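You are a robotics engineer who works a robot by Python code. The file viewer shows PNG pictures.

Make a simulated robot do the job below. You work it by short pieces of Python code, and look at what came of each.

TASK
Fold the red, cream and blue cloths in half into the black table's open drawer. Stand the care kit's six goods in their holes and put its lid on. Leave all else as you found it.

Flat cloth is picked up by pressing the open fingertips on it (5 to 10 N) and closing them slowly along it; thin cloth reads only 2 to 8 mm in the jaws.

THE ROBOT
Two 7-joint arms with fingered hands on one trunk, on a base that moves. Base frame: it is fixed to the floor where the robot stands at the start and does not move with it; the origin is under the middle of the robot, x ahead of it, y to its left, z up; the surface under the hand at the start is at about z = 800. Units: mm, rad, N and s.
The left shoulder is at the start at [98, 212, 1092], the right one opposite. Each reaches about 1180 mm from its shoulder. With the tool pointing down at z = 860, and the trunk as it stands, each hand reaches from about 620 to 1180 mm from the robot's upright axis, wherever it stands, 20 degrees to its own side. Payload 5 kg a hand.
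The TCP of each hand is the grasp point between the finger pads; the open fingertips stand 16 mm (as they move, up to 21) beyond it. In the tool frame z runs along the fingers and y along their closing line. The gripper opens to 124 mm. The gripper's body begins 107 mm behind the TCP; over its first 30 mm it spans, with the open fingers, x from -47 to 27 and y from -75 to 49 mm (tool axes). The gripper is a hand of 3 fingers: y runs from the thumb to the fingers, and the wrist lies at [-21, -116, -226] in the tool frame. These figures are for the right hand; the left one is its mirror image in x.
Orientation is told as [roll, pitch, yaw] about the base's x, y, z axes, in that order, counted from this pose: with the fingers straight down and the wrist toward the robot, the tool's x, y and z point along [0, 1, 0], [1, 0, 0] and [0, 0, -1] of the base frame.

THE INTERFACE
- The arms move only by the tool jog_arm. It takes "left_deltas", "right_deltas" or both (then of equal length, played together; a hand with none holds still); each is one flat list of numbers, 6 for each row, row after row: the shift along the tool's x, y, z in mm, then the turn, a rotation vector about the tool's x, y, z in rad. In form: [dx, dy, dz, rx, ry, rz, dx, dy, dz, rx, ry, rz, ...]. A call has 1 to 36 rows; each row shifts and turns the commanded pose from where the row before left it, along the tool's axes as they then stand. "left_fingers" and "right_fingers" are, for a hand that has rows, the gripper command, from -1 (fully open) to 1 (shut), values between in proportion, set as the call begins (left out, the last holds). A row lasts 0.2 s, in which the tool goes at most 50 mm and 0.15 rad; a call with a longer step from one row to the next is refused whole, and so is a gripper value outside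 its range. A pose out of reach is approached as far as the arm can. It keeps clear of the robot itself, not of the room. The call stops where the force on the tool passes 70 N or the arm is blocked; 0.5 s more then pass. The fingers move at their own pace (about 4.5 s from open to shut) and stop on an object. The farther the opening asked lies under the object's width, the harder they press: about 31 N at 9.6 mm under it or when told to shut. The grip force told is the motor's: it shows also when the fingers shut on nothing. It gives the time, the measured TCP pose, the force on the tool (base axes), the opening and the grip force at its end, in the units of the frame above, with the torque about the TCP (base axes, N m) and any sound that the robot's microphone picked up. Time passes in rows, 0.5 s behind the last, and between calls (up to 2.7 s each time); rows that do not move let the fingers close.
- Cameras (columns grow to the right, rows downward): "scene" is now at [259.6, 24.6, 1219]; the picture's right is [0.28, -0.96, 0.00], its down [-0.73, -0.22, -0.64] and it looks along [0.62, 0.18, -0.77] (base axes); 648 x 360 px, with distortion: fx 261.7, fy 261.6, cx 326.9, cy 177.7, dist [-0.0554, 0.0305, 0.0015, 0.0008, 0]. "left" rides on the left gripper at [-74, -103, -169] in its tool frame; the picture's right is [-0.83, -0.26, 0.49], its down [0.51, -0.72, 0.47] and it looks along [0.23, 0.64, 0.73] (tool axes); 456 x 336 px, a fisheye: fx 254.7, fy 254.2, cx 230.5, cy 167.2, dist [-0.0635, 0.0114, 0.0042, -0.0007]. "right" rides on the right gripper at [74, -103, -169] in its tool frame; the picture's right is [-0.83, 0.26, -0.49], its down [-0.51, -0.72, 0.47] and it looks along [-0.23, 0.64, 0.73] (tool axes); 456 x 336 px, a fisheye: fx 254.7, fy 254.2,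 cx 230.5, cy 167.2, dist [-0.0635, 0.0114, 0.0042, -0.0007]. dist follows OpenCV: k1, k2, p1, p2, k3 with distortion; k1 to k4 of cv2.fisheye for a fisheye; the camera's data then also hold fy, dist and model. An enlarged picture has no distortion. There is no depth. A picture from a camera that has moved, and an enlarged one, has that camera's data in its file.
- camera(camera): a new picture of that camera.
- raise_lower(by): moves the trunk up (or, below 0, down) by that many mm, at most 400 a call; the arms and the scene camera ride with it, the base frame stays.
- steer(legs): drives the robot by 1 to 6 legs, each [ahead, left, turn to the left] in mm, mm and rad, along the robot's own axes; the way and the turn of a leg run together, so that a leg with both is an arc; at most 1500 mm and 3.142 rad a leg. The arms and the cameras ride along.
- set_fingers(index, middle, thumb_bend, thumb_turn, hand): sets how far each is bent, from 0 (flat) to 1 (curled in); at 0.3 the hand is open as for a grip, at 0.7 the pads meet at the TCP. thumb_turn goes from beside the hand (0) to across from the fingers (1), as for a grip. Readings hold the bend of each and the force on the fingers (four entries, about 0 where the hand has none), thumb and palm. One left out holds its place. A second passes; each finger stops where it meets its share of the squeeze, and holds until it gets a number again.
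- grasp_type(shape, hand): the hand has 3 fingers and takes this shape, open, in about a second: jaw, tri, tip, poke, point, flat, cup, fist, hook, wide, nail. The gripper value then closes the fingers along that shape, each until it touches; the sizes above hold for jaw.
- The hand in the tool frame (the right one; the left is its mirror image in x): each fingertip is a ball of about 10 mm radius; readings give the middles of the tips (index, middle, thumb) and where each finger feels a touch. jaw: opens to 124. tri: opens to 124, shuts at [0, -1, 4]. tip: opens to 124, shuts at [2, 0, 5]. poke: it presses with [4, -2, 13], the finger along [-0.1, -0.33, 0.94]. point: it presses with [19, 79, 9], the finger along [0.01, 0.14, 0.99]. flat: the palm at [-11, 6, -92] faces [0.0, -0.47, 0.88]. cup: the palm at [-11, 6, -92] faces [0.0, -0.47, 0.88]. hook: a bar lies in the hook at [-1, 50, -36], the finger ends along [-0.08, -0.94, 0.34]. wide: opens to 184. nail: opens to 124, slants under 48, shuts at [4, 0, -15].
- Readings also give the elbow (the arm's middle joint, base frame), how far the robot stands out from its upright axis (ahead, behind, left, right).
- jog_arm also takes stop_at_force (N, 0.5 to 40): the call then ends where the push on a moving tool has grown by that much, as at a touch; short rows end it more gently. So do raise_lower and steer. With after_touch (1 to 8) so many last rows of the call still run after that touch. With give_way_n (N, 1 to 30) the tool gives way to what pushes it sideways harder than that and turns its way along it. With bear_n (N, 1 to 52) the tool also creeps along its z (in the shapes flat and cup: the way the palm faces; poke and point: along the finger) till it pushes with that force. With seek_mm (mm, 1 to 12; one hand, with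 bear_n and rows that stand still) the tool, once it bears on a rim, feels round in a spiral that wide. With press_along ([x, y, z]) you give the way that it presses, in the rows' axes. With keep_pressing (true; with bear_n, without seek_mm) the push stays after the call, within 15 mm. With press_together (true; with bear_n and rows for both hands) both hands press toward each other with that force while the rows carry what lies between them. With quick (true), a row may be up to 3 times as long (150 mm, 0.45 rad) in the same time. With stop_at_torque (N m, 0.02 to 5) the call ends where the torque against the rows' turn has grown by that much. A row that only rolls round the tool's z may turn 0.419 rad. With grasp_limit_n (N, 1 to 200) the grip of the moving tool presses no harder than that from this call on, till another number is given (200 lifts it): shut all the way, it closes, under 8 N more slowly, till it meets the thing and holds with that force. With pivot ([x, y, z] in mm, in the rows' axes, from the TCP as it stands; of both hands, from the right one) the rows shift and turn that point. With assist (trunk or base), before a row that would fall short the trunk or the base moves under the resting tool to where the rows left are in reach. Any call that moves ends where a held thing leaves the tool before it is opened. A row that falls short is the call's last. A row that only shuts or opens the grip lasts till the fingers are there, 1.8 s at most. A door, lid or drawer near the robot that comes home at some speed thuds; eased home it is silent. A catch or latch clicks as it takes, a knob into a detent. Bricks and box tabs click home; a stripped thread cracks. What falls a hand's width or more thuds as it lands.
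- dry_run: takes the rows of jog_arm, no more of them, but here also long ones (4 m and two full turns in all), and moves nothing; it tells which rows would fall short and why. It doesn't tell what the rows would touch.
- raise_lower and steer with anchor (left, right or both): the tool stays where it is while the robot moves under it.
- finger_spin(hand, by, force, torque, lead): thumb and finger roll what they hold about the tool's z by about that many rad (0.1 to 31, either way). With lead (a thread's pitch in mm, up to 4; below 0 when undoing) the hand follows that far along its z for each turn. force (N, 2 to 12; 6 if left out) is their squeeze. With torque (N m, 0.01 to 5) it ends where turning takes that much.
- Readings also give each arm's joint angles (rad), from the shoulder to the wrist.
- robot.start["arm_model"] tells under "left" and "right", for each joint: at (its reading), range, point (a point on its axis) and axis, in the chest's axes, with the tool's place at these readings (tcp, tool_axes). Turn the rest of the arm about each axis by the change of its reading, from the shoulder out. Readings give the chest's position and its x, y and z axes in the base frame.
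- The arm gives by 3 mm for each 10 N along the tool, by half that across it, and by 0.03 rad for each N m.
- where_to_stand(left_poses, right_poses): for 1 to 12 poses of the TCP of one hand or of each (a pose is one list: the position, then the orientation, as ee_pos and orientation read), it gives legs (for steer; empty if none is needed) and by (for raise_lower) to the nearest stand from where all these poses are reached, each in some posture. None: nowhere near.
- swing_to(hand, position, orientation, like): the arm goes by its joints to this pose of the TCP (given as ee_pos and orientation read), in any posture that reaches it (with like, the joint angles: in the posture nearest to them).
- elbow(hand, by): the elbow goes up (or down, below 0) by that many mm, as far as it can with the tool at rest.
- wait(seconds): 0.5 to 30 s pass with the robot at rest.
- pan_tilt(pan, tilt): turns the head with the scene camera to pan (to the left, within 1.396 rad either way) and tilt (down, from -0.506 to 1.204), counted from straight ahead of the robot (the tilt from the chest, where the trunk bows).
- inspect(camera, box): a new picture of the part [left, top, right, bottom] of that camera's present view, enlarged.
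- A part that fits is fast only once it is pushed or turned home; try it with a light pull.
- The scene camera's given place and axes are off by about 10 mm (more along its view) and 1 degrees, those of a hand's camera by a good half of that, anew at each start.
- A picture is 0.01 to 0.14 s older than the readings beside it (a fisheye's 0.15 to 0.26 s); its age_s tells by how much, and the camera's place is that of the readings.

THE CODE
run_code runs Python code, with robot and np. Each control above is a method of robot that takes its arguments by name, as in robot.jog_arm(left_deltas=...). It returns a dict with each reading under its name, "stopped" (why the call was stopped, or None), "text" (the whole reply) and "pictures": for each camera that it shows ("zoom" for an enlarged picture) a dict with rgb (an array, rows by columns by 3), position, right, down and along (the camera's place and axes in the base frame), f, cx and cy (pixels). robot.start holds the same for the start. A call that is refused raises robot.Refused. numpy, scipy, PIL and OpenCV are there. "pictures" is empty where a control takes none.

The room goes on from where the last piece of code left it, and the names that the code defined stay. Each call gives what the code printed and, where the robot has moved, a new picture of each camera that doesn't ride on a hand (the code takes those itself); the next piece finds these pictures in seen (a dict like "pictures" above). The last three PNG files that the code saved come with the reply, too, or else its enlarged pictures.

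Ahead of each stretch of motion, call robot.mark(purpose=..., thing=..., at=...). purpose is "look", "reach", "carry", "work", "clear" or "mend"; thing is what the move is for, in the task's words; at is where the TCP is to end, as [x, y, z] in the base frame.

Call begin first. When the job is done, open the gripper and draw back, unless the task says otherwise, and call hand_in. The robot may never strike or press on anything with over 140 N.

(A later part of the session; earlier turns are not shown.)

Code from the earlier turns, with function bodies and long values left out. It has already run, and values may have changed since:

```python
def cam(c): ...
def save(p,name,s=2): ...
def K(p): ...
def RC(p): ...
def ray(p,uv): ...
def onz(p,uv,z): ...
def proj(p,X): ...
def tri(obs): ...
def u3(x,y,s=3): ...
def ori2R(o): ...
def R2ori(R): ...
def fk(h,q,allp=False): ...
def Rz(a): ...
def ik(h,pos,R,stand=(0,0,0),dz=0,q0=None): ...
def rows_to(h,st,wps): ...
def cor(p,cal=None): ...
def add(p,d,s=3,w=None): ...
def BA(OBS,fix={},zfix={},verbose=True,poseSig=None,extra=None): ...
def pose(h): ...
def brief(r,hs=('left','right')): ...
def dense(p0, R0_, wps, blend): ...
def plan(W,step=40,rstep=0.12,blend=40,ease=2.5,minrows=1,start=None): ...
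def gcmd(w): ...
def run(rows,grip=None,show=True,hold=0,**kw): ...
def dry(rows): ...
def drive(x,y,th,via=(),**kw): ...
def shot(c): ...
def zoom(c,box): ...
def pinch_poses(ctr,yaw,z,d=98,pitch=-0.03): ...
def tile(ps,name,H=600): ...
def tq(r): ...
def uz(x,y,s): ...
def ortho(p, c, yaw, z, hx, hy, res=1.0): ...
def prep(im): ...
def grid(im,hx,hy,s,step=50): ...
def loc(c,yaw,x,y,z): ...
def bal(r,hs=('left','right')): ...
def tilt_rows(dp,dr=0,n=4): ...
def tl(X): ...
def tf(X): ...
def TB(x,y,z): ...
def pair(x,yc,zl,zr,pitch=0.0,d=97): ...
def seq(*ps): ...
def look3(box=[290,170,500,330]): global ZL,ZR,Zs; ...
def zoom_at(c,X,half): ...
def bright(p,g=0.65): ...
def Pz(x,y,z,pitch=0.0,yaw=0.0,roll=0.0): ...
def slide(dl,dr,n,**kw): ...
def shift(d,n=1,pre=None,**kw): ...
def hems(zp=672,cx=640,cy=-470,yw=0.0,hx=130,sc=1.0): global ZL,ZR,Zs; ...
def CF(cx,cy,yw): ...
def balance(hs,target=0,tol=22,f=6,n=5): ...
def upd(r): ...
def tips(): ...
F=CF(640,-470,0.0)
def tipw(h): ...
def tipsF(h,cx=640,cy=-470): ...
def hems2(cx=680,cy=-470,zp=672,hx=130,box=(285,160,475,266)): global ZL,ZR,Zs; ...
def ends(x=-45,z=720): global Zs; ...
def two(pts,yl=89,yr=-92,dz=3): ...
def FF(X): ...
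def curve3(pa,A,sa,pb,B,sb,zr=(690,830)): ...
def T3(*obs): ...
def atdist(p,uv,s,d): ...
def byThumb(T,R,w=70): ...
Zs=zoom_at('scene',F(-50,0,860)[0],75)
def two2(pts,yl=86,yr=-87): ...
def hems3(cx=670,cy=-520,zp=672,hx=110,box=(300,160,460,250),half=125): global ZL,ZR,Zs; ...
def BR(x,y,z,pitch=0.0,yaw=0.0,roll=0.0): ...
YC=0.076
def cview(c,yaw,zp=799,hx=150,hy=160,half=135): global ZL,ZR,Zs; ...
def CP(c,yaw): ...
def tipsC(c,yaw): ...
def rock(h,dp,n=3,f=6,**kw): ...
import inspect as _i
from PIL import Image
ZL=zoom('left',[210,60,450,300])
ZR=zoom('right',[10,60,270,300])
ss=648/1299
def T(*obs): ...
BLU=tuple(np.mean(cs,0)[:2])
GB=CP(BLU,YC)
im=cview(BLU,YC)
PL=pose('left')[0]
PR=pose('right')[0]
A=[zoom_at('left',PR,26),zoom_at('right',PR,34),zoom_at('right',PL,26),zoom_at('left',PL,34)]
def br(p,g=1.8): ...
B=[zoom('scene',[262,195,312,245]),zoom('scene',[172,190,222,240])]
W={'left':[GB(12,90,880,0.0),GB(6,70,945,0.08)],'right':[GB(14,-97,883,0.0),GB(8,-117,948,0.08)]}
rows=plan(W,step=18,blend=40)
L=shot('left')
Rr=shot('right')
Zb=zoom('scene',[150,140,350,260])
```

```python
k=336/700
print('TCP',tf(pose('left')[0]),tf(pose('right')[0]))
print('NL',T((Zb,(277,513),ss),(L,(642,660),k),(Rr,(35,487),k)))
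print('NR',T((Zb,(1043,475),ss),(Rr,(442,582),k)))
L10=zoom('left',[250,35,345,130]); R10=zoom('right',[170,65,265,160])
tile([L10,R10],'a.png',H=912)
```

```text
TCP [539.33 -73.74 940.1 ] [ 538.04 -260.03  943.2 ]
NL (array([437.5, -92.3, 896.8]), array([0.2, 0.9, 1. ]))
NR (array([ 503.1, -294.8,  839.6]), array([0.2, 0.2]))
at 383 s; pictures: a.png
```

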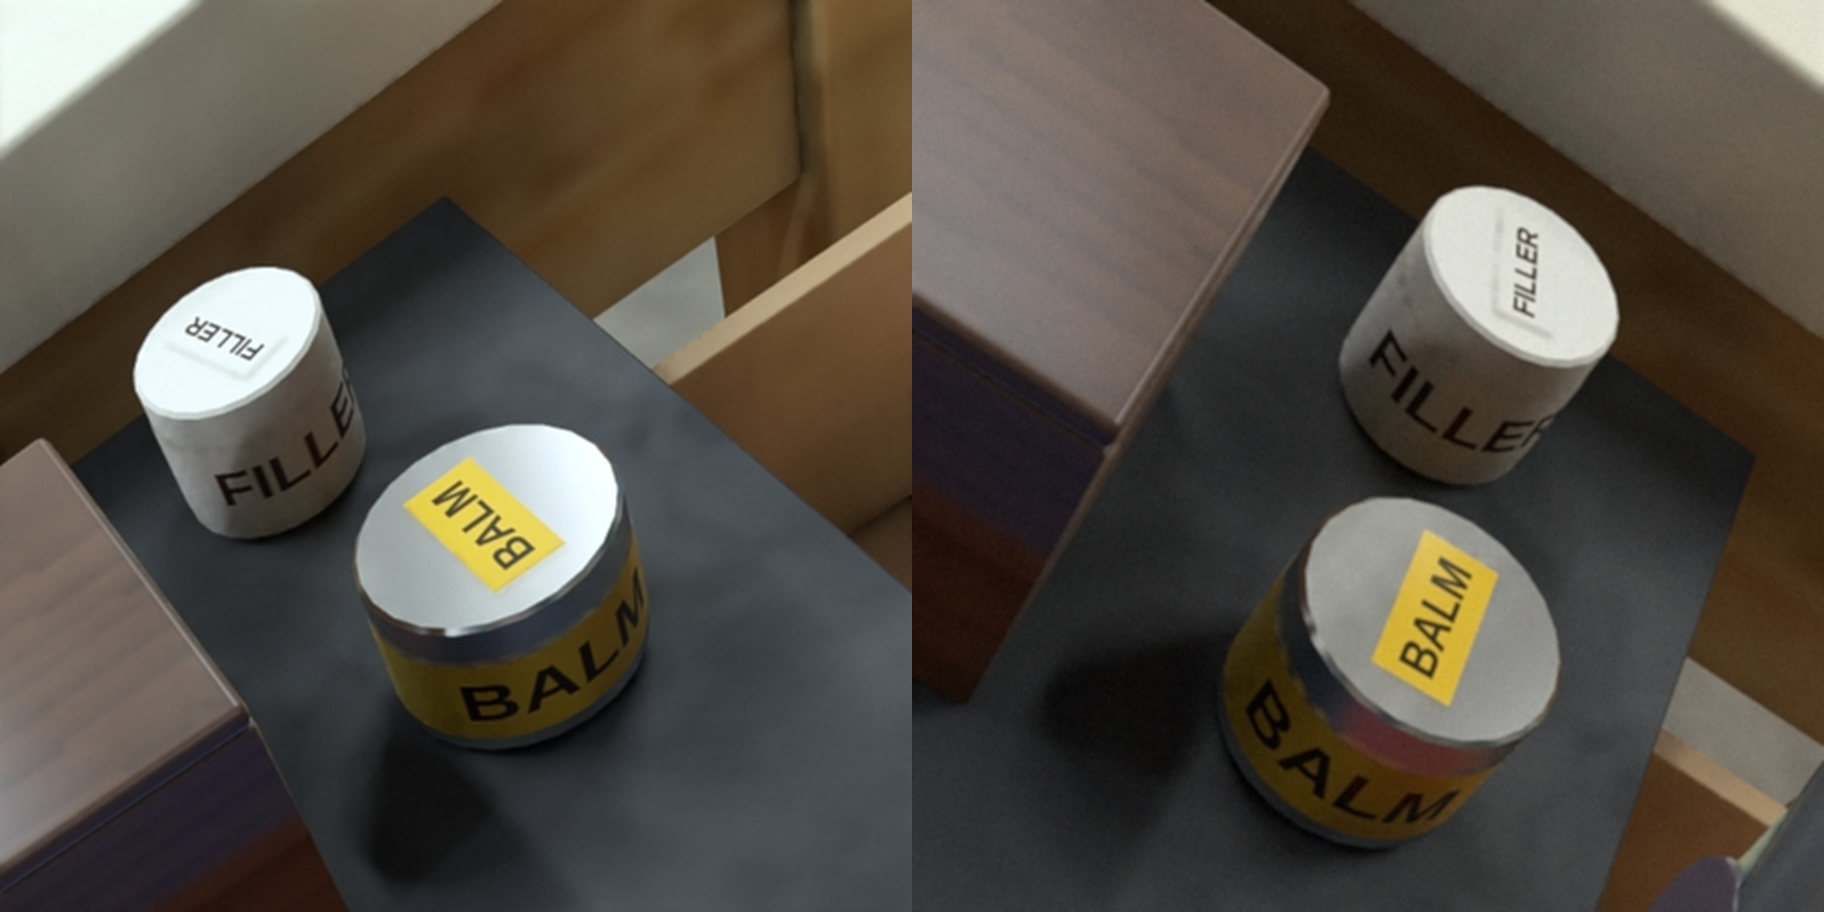

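```python
W={'left':[F(-108,150,942,0.05),F(-112,88,925,0.05)],'right':[F(-108,-37,945,0.05),F(-112,-99,928,0.05)]}
rows=plan(W,step=30,blend=40); print(len(rows['left'])); dry(rows)
robot.mark(purpose="carry",thing="blue cloth",at=[float(v) for v in W['left'][-1][0]])
r=run(rows)
L=shot('left');Rr=shot('right')
tile([br(L,1.4),br(Rr,1.4)],'h.png',H=700)
Zb=zoom('scene',[320,150,520,270]); tile([br(Zb,1.4)],'b.png',H=720)
```

```text
13
13 rows: every row is in reach
t 386.4 stopped None base [-78.0, -335.9, 0.095]
  left [560.1, -334.6, 925.4] [-0.002, 0.047, 0.084] F [0.1, 0.1, 0.1] w 1.9 g 31.4 ff [0.0, 0.0, 0.0, 0.0, 0.0, 0.1] tips [[-11.5, 15.6, 5.4], [14.6, 0.4, 0.8], [-5.7, -3.3, 0.5]]
  right [574.7, -520.5, 926.2] [0.003, 0.056, 0.089] F [-0.1, -0.1, -0.3] w 0.0 g 31.7 ff [0.0, 0.1, 0.0, 0.0, 0.0, 0.1] tips [[8.9, 1.5, 5.3], [-13.3, -1.2, 4.1], [1.5, -13.9, 2.1]]
  > left joints allow a turn about the tool's z of: [4.363, -1.571]
  > right joints allow a turn about the tool's z of: [2.094, -4.014]
  > stops so far: 1
at 387 s; pictures: scene, h.png, b.png
```

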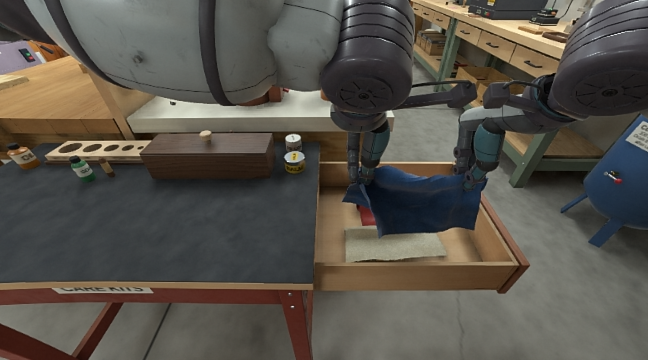

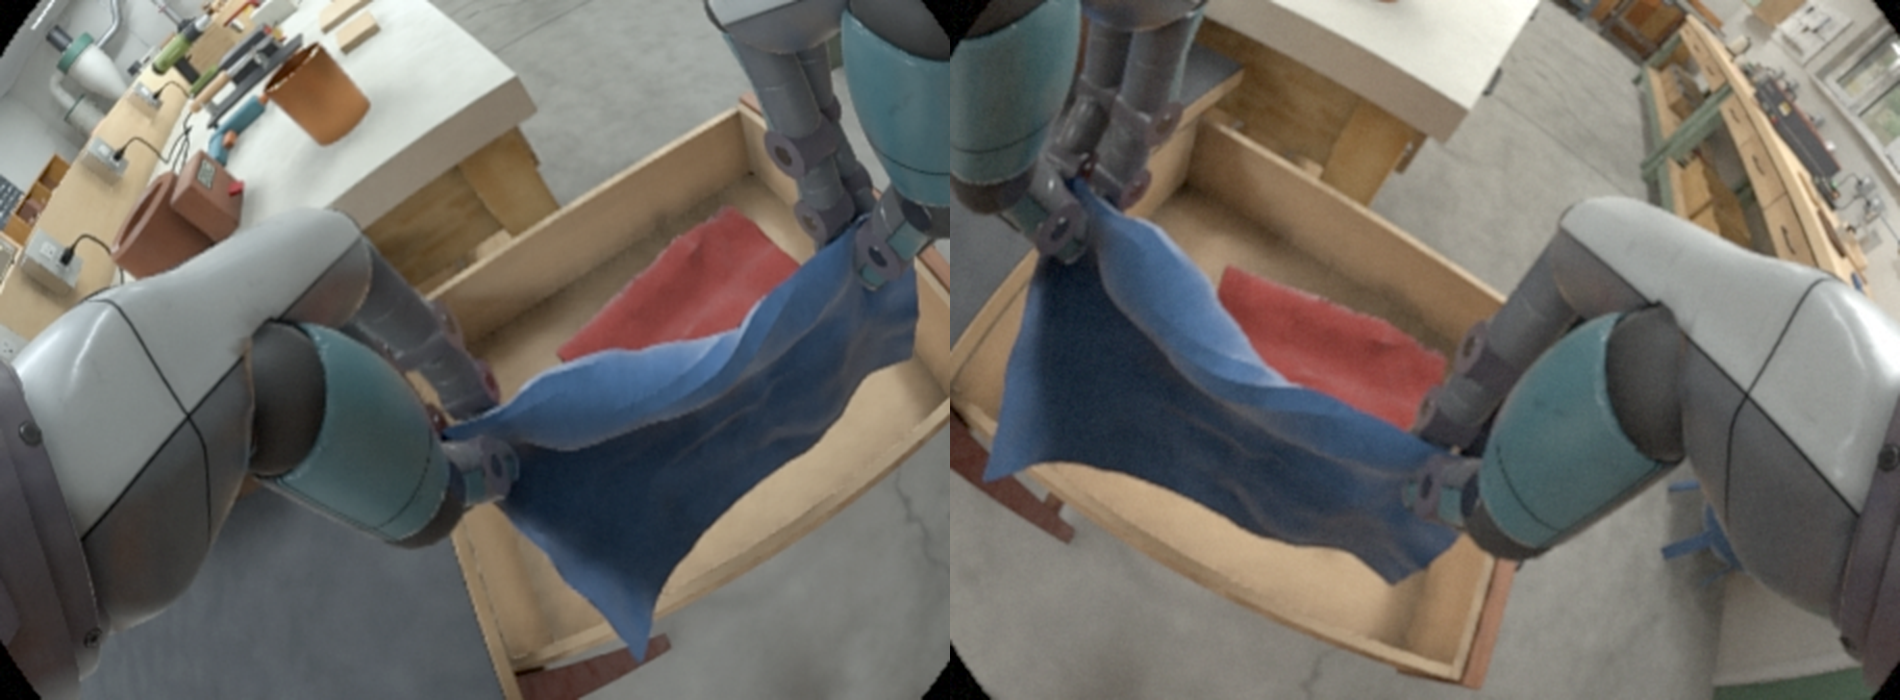

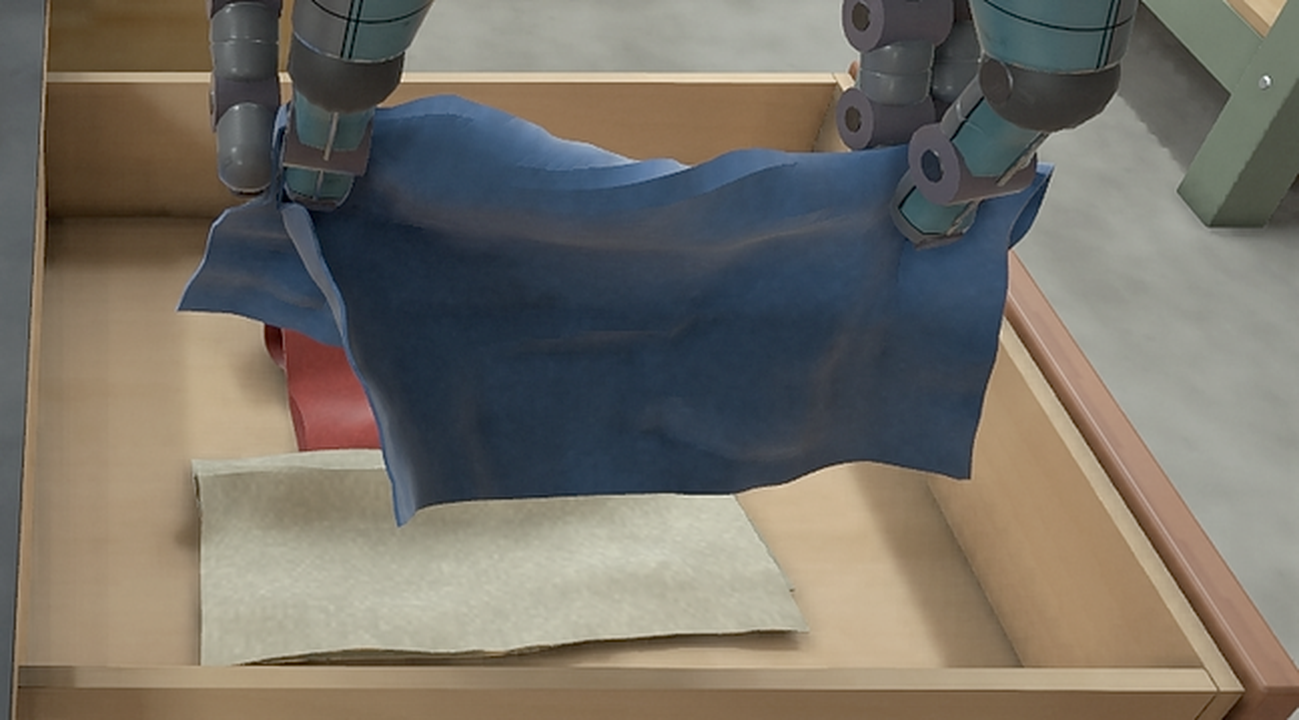

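```python
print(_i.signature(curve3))
gl=pose('left')[0]; gr=pose('right')[0]
print(tf(gl),tf(gr))
for z in range(830,915,10):
    X=onz(cor(Zb),(178*ss,310*ss),z); X2=onz(cor(Zb),(338*ss,345*ss),z); print(z,np.round(tf(X)-tf(gl)),round(np.linalg.norm(X-gl)),'|',np.round(tf(X2)-tf(gl)))
print('NL',T((Zb,(400,526),ss),(L,(642,660),k),(Rr,(35,482),k)))
print('NR',T((Zb,(970,479),ss),(Rr,(443,584),k)))
hemL=np.array([(642,660),(652,620),(668,575),(690,548),(730,505),(770,475),(810,447),(835,405),(868,372),(900,362),(915,350)])*k
from scipy.interpolate import interp1d
hl=interp1d(np.arange(len(hemL)),hemL,axis=0)(np.linspace(0,len(hemL)-1,200))
for uv in [(430,505),(500,498),(580,495),(660,494),(740,492),(810,473),(870,461)]:
    best=min(((tri([(cor(Zb),(uv[0]*ss,uv[1]*ss)),(cor(L),tuple(q))])) for q in hl),key=lambda t:t[1].sum())
    print(uv,np.round(tf(best[0])),best[1])
```

```text
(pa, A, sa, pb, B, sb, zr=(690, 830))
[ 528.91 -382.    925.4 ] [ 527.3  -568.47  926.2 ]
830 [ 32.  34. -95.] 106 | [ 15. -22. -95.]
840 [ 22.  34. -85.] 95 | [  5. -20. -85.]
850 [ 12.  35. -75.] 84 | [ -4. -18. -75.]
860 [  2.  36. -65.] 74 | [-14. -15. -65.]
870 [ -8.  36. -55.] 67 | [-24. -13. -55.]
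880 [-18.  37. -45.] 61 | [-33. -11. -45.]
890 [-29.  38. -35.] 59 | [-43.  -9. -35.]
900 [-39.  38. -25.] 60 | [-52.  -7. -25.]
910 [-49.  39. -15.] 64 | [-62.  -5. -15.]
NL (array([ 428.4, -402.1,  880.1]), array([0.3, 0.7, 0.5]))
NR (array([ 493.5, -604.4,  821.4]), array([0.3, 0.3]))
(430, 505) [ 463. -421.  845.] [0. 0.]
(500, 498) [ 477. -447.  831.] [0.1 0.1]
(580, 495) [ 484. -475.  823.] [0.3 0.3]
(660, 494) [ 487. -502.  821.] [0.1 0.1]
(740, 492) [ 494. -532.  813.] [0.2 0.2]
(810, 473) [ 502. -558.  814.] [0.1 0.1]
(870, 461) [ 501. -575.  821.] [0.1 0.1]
at 387 s; pictures: none, as the robot has not moved
```

```python
W=two([(-152,888,0.33)],yl=45,yr=-142,dz=2)
rows=plan(W,step=14,rstep=0.06,blend=20); print(len(rows['left'])); dry(rows)
robot.mark(purpose="work",thing="blue cloth",at=[float(v) for v in F(-85,45,710)[0]])
r=run(rows)
L=shot('left');Rr=shot('right')
tile([br(L,1.4),br(Rr,1.4)],'h.png',H=700)
Zb=zoom('scene',[330,165,530,285]); tile([br(Zb,1.4)],'b.png',H=720)
```

```text
8
8 rows: every row is in reach
t 388.7 stopped None base [-78.0, -335.9, 0.095]
  left [523.5, -381.6, 887.9] [0.002, 0.332, 0.094] F [0.4, -0.1, -0.3] w 1.9 g 31.3 ff [0.1, 0.0, 0.0, 0.0, 0.1, 0.0] tips [[-11.5, 15.6, 5.4], [14.6, 0.4, 0.8], [-5.7, -3.3, 0.5]]
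  right [539.5, -567.2, 889.5] [0.002, 0.326, 0.089] F [0.0, -0.3, -0.4] w 0.0 g 31.0 ff [0.0, 0.0, 0.0, 0.0, 0.1, 0.0] tips [[8.9, 1.5, 5.3], [-12.8, 0.1, 4.2], [1.5, -13.9, 2.1]]
  > left joints allow a turn about the tool's z of: [4.189, -2.269]
  > right joints allow a turn about the tool's z of: [2.269, -3.665]
  > stops so far: 1
at 389 s; pictures: scene, h.png, b.png
```

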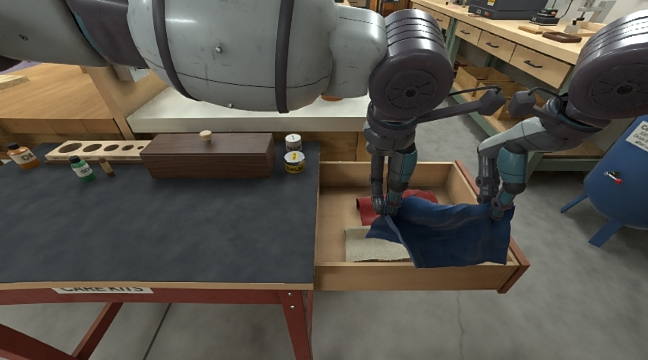

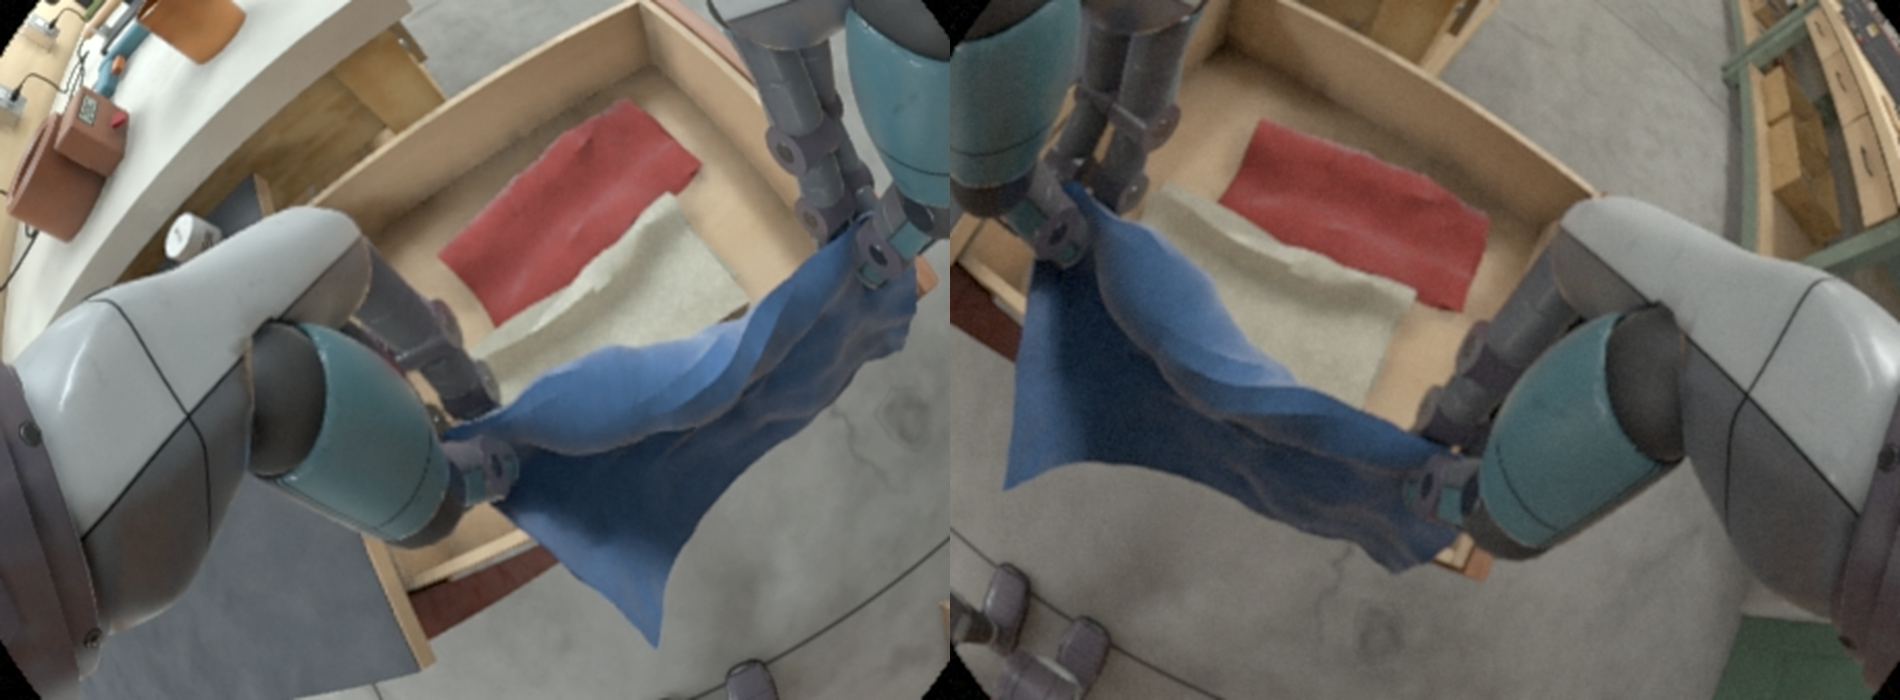

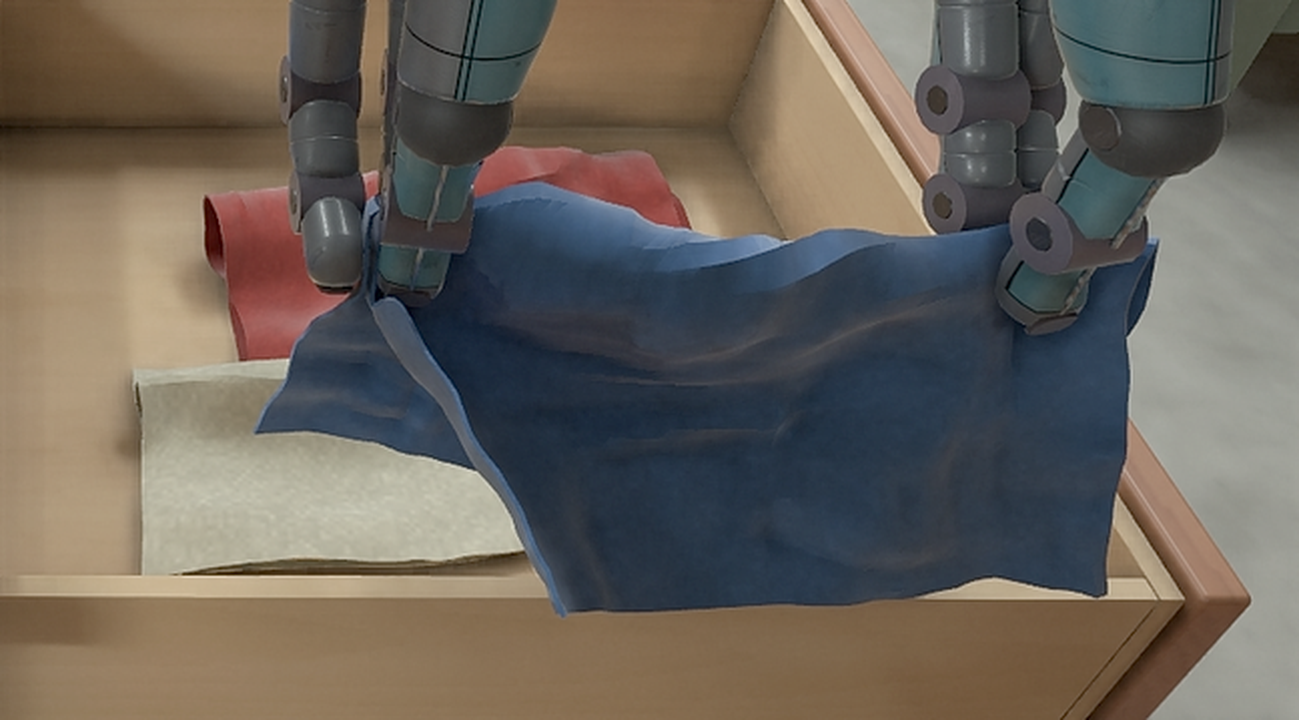

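```python
gl=pose('left')[0]; gr=pose('right')[0]
print(tf(gl),tf(gr))
for z in range(790,840,10):
    X=onz(cor(Zb),(254*ss,432*ss),z); X2=onz(cor(Zb),(472*ss,470*ss),z); print(z,np.round(tf(X)),round(np.linalg.norm(X-gl)),'|',np.round(tf(X2)))
print('NL',T((Zb,(563,614),ss),(L,(655,648),k),(Rr,(53,490),k)))
print('NR',T((Zb,(1105,596),ss),(Rr,(445,572),k)))
hemL=np.array([(655,648),(663,600),(680,555),(710,512),(745,478),(785,450),(822,420),(845,385),(872,358),(903,348)])*k
hl=interp1d(np.arange(len(hemL)),hemL,axis=0)(np.linspace(0,len(hemL)-1,200))
for uv in [(620,610),(700,606),(780,604),(860,602),(930,592),(995,578)]:
    best=min(((tri([(cor(Zb),(uv[0]*ss,uv[1]*ss)),(cor(L),tuple(q))])) for q in hl),key=lambda t:t[1].sum())
    print(uv,np.round(tf(best[0])),best[1])
for uv in [(300,577),(300,597),(1100,578),(1100,598)]: print(np.round(tf(onz(cor(Zb),(uv[0]*ss,uv[1]*ss),762))))
```

```text
[ 488.36 -425.64  887.9 ] [ 488.18 -611.93  889.5 ]
790 [ 498. -394.  790.] 103 | [ 483. -465.  790.]
800 [ 491. -392.  800.] 94 | [ 476. -462.  800.]
810 [ 483. -391.  810.] 86 | [ 469. -459.  810.]
820 [ 475. -389.  820.] 78 | [ 461. -455.  820.]
830 [ 468. -387.  830.] 72 | [ 454. -452.  830.]
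NL (array([ 382.2, -453.1,  868.4]), array([0.2, 0.8, 0.8]))
NR (array([ 435. , -647.4,  794.9]), array([1., 1.]))
(620, 610) [ 416. -490.  815.] [0. 0.]
(700, 606) [ 425. -518.  804.] [0.2 0.2]
(780, 604) [ 426. -543.  803.] [0.2 0.2]
(860, 602) [ 428. -569.  801.] [0.1 0.1]
(930, 592) [ 436. -596.  795.] [0.1 0.1]
(995, 578) [ 439. -616.  797.] [0. 0.]
[ 460. -408.  762.]
[ 453. -407.  762.]
[ 462. -676.  762.]
[ 455. -672.  762.]
at 389 s; pictures: none, as the robot has not moved
```

```python
W=two([(-152,850,0.33),(-143,828,0.33),(-143,772,0.33),(-135,750,0.32),(-106,722,0.27),(-84,708,0.22)],yl=45,yr=-142,dz=3)
rows=plan(W,step=14,blend=14); print(len(rows['left'])); dry(rows)
r=run(rows)
im=hems3(560,-520,box=(320,170,480,270))
Image.fromarray(im).save('cv.png')
tile([br(ZL,1.4),br(ZR,1.4)],'c.png',H=800); tile([br(Zs,1.4)],'b.png',H=720)
```

```text
18
18 rows: every row is in reach
t 393.0 stopped None base [-78.0, -335.9, 0.095]
  left [590.4, -375.2, 707.2] [0.0, 0.222, 0.083] F [0.4, 0.0, -0.1] w 1.9 g 31.6 ff [0.0, 0.0, 0.0, 0.0, 0.0, 0.1] tips [[-11.5, 15.6, 5.4], [14.6, 0.4, 0.8], [-5.7, -3.3, 0.5]]
  right [607.2, -561.9, 711.2] [0.002, 0.221, 0.084] F [-0.1, -0.4, -0.2] w 0.0 g 31.2 ff [0.0, 0.0, 0.1, 0.1, 0.0, 0.0] tips [[8.9, 1.5, 5.3], [-12.8, 0.1, 4.2], [1.5, -13.9, 2.1]]
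  > left joints allow a turn about the tool's z of: [4.014, -1.745]
  > right joints allow a turn about the tool's z of: [2.094, -3.84]
  > stops so far: 1
at 393 s; pictures: scene, cv.png, c.png, b.png
```

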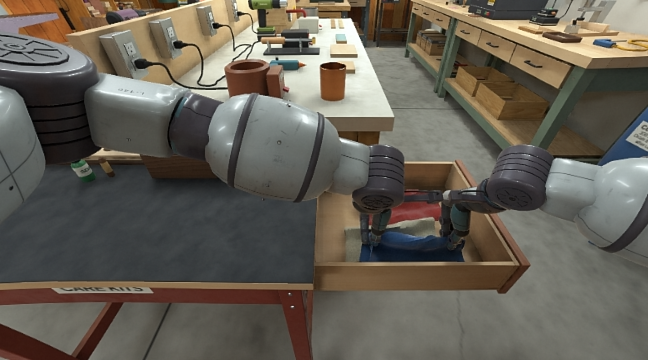

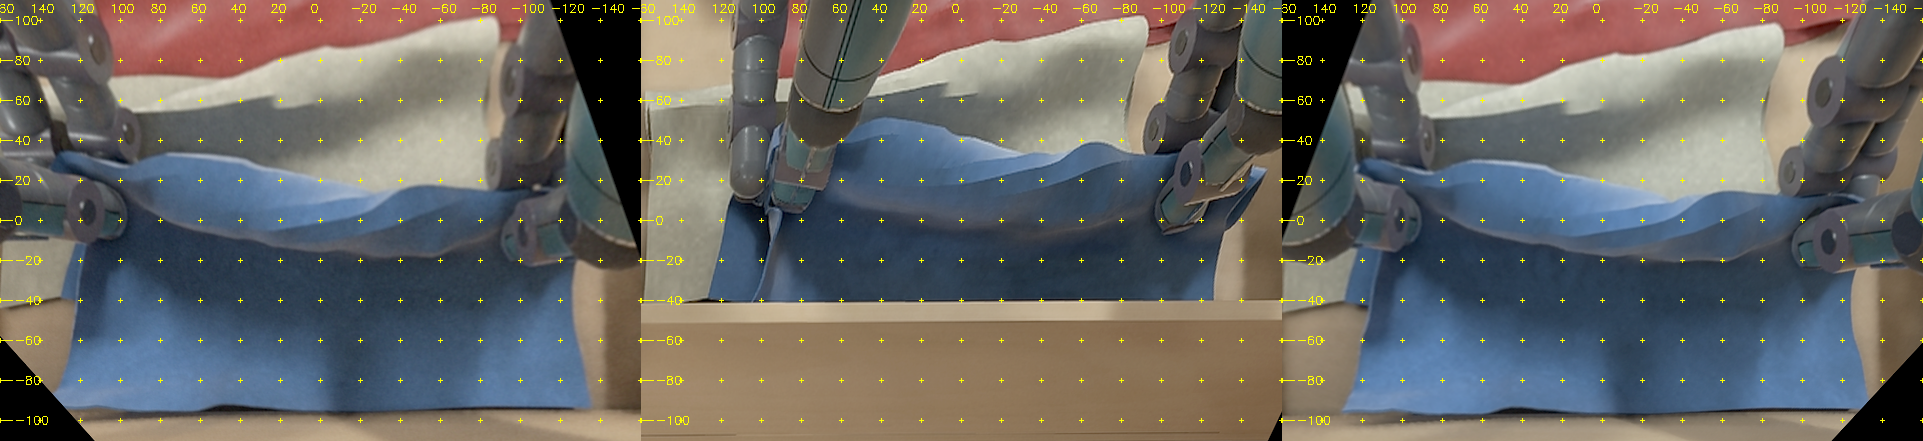

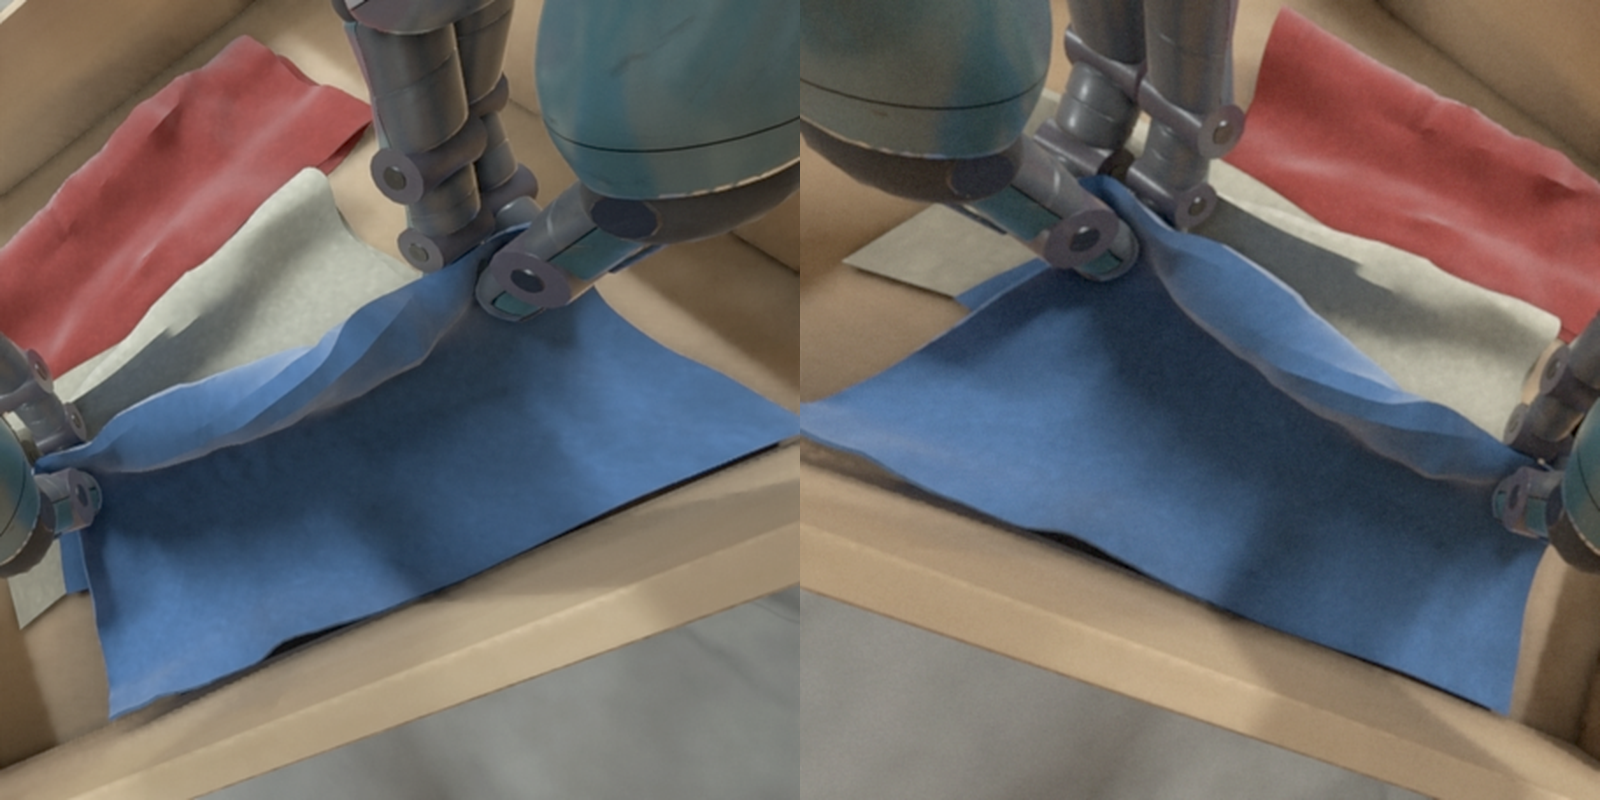

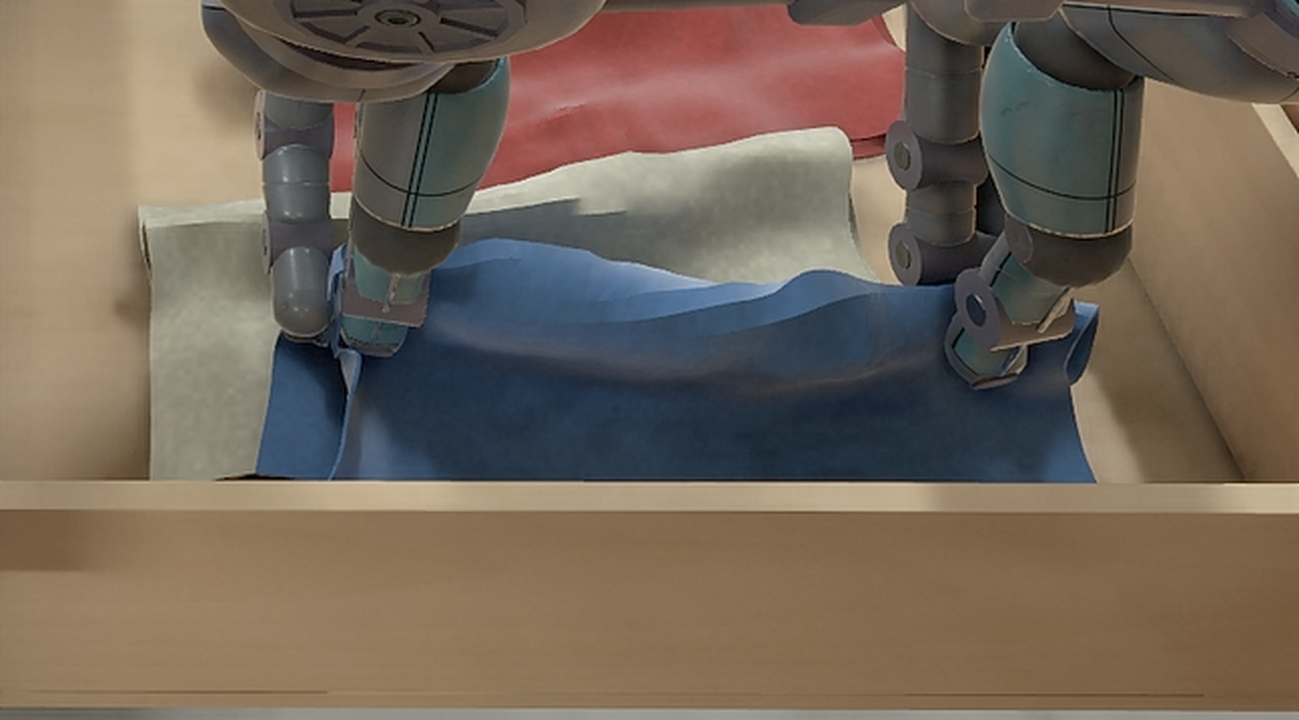

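```python
A=[zoom_at('left',TB(530,-400,680),26),zoom_at('right',TB(530,-400,680),22)]
tile([br(A[0]),br(A[1])],'a.png',H=800)
B=[zoom('scene',[345,225,395,275]),zoom('scene',[430,222,480,272])]
tile([br(B[0]),br(B[1])],'b.png',H=540)
C=[zoom_at('left',TB(535,-645,680),34),zoom_at('right',TB(535,-645,680),40)]
tile([br(C[0]),br(C[1])],'c.png',H=800)
```

```text
at 393 s; pictures: a.png, b.png, c.png
```

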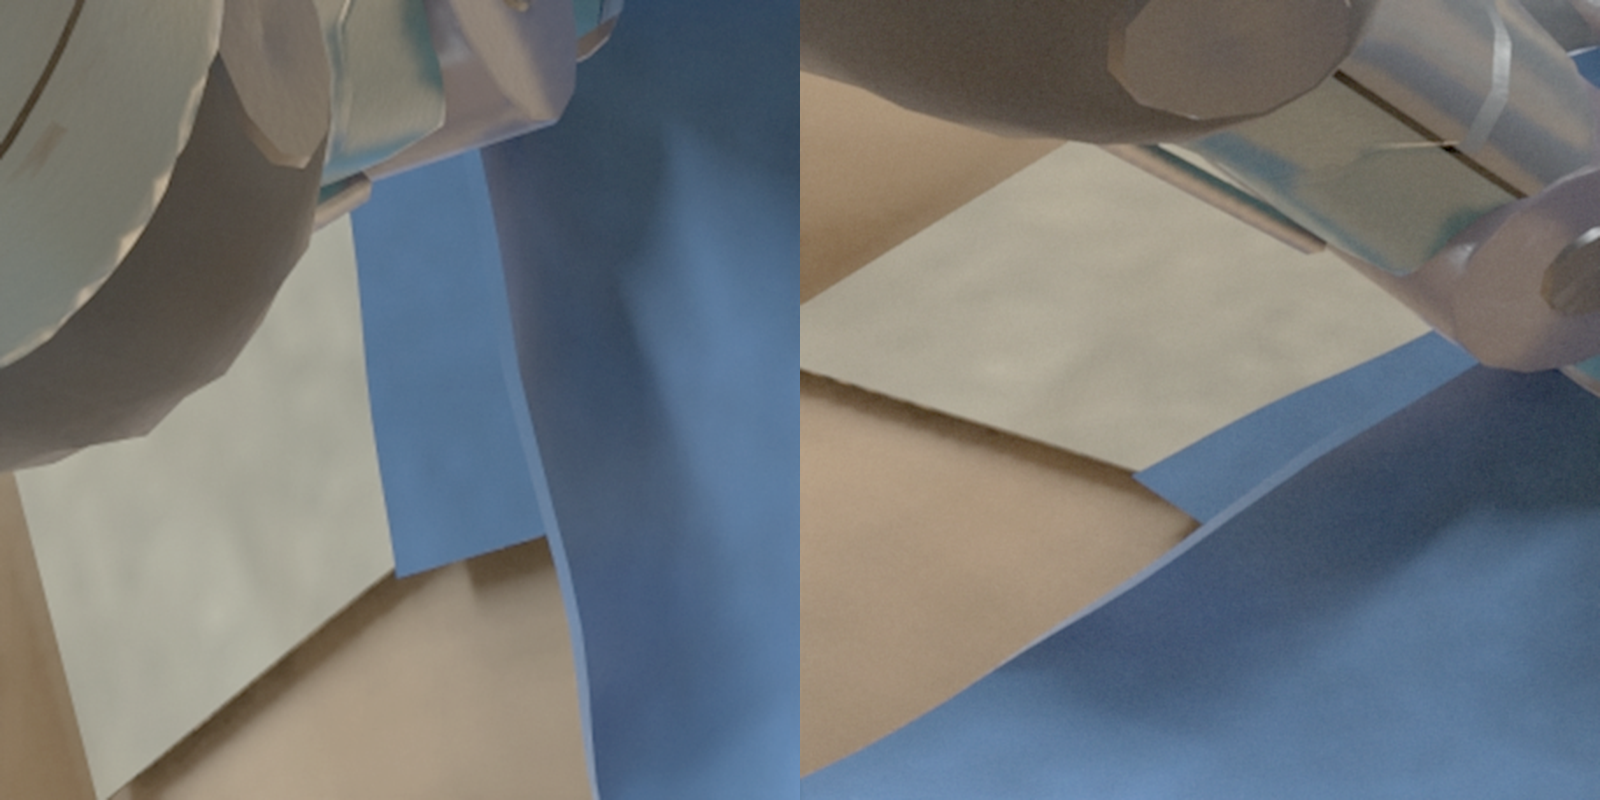

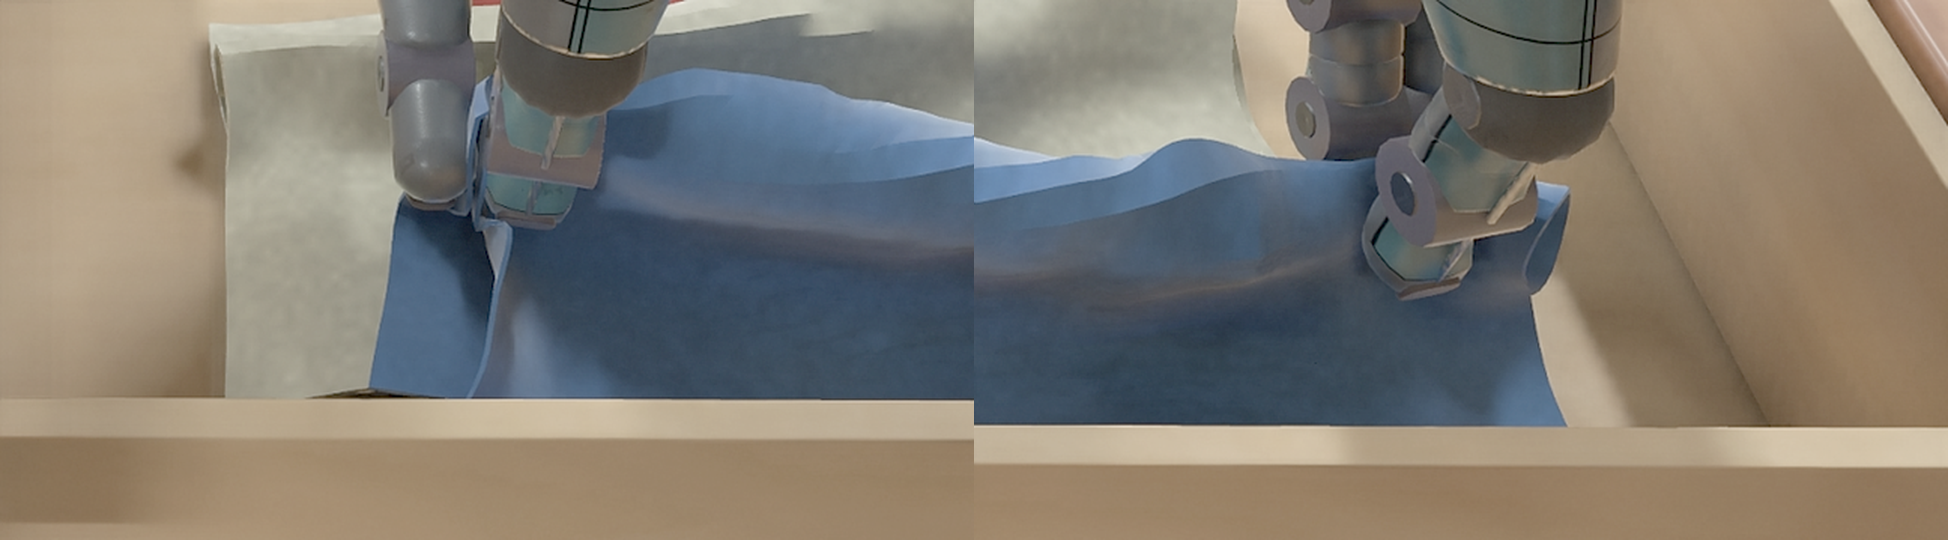

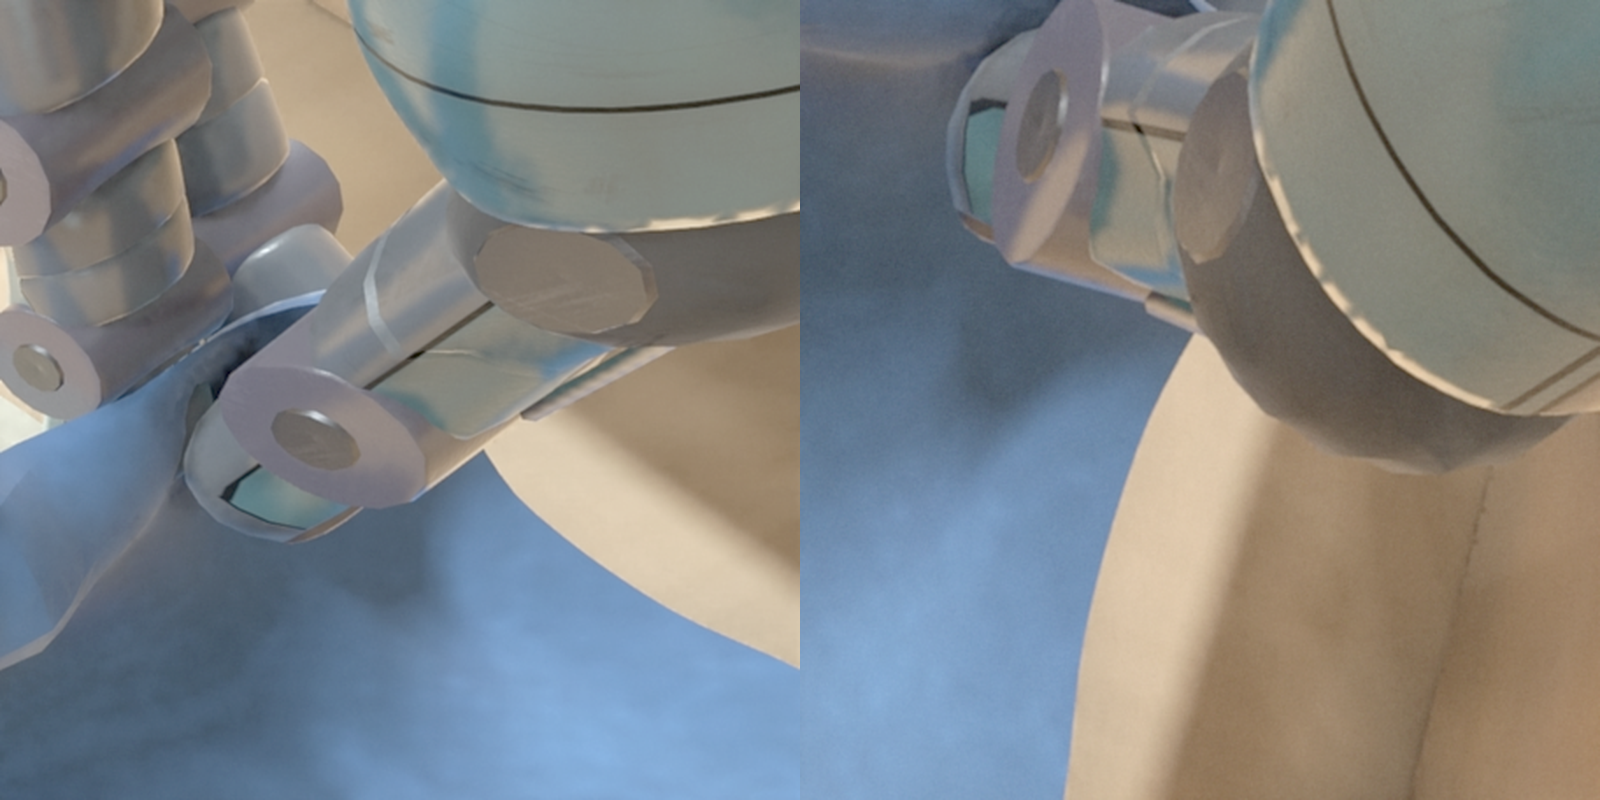

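```python
W={'left':[F(-62,45,704,0.0),F(-44,44,704,-0.24)],'right':[F(-66,-142,706,0.0),F(-50,-142,706,-0.24)]}
rows=plan(W,step=6,rstep=0.045,blend=8,minrows=10)
print(len(rows['left'])); dry(rows)
robot.mark(purpose="work",thing="blue cloth",at=[float(v) for v in F(-10,44,705)[0]])
r=run(rows,grip={'left':gcmd(64),'right':gcmd(64)})
im=hems3(560,-520,box=(320,170,480,270))
Image.fromarray(im).save('cv.png')
tile([br(ZL,1.4),br(ZR,1.4)],'c.png',H=800); tile([br(Zs,1.4)],'b.png',H=720)
tipsF('left');tipsF('right')
```

```text
13
13 rows: every row is in reach
t 395.9 stopped None base [-78.0, -336.0, 0.095]
  left [630.9, -372.7, 704.4] [-0.002, -0.243, 0.09] F [0.0, 0.6, 0.8] w 64.0 g 0.1 ff [0.0, 0.0, 0.1, 0.0, 0.1, 0.1] tips [[-8.8, 40.7, 5.3], [15.8, 41.1, 4.7], [-0.2, -43.1, 2.5]]
  right [641.0, -558.0, 706.4] [0.0, -0.239, 0.084] F [0.0, -0.3, -0.4] w 62.9 g 0.1 ff [0.0, 0.0, 0.0, 0.1, 0.0, 0.1] tips [[9.3, 42.9, 4.8], [-15.2, 42.5, 5.0], [0.3, -44.1, 3.8]]
  > left joints allow a turn about the tool's z of: [6.283, -1.396]
  > right joints allow a turn about the tool's z of: [0.698, -0.873]
  > stops so far: 1
left tips in cloth frame [[-3.1, 35.2, 709.1], [-2.9, 59.8, 709.7], [-85.1, 43.6, 691.6]]
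right tips in cloth frame [[-7.1, -132.4, 711.9], [-7.5, -156.9, 711.6], [-91.9, -141.2, 692.3]]
at 396 s; pictures: scene, cv.png, c.png, b.png
```

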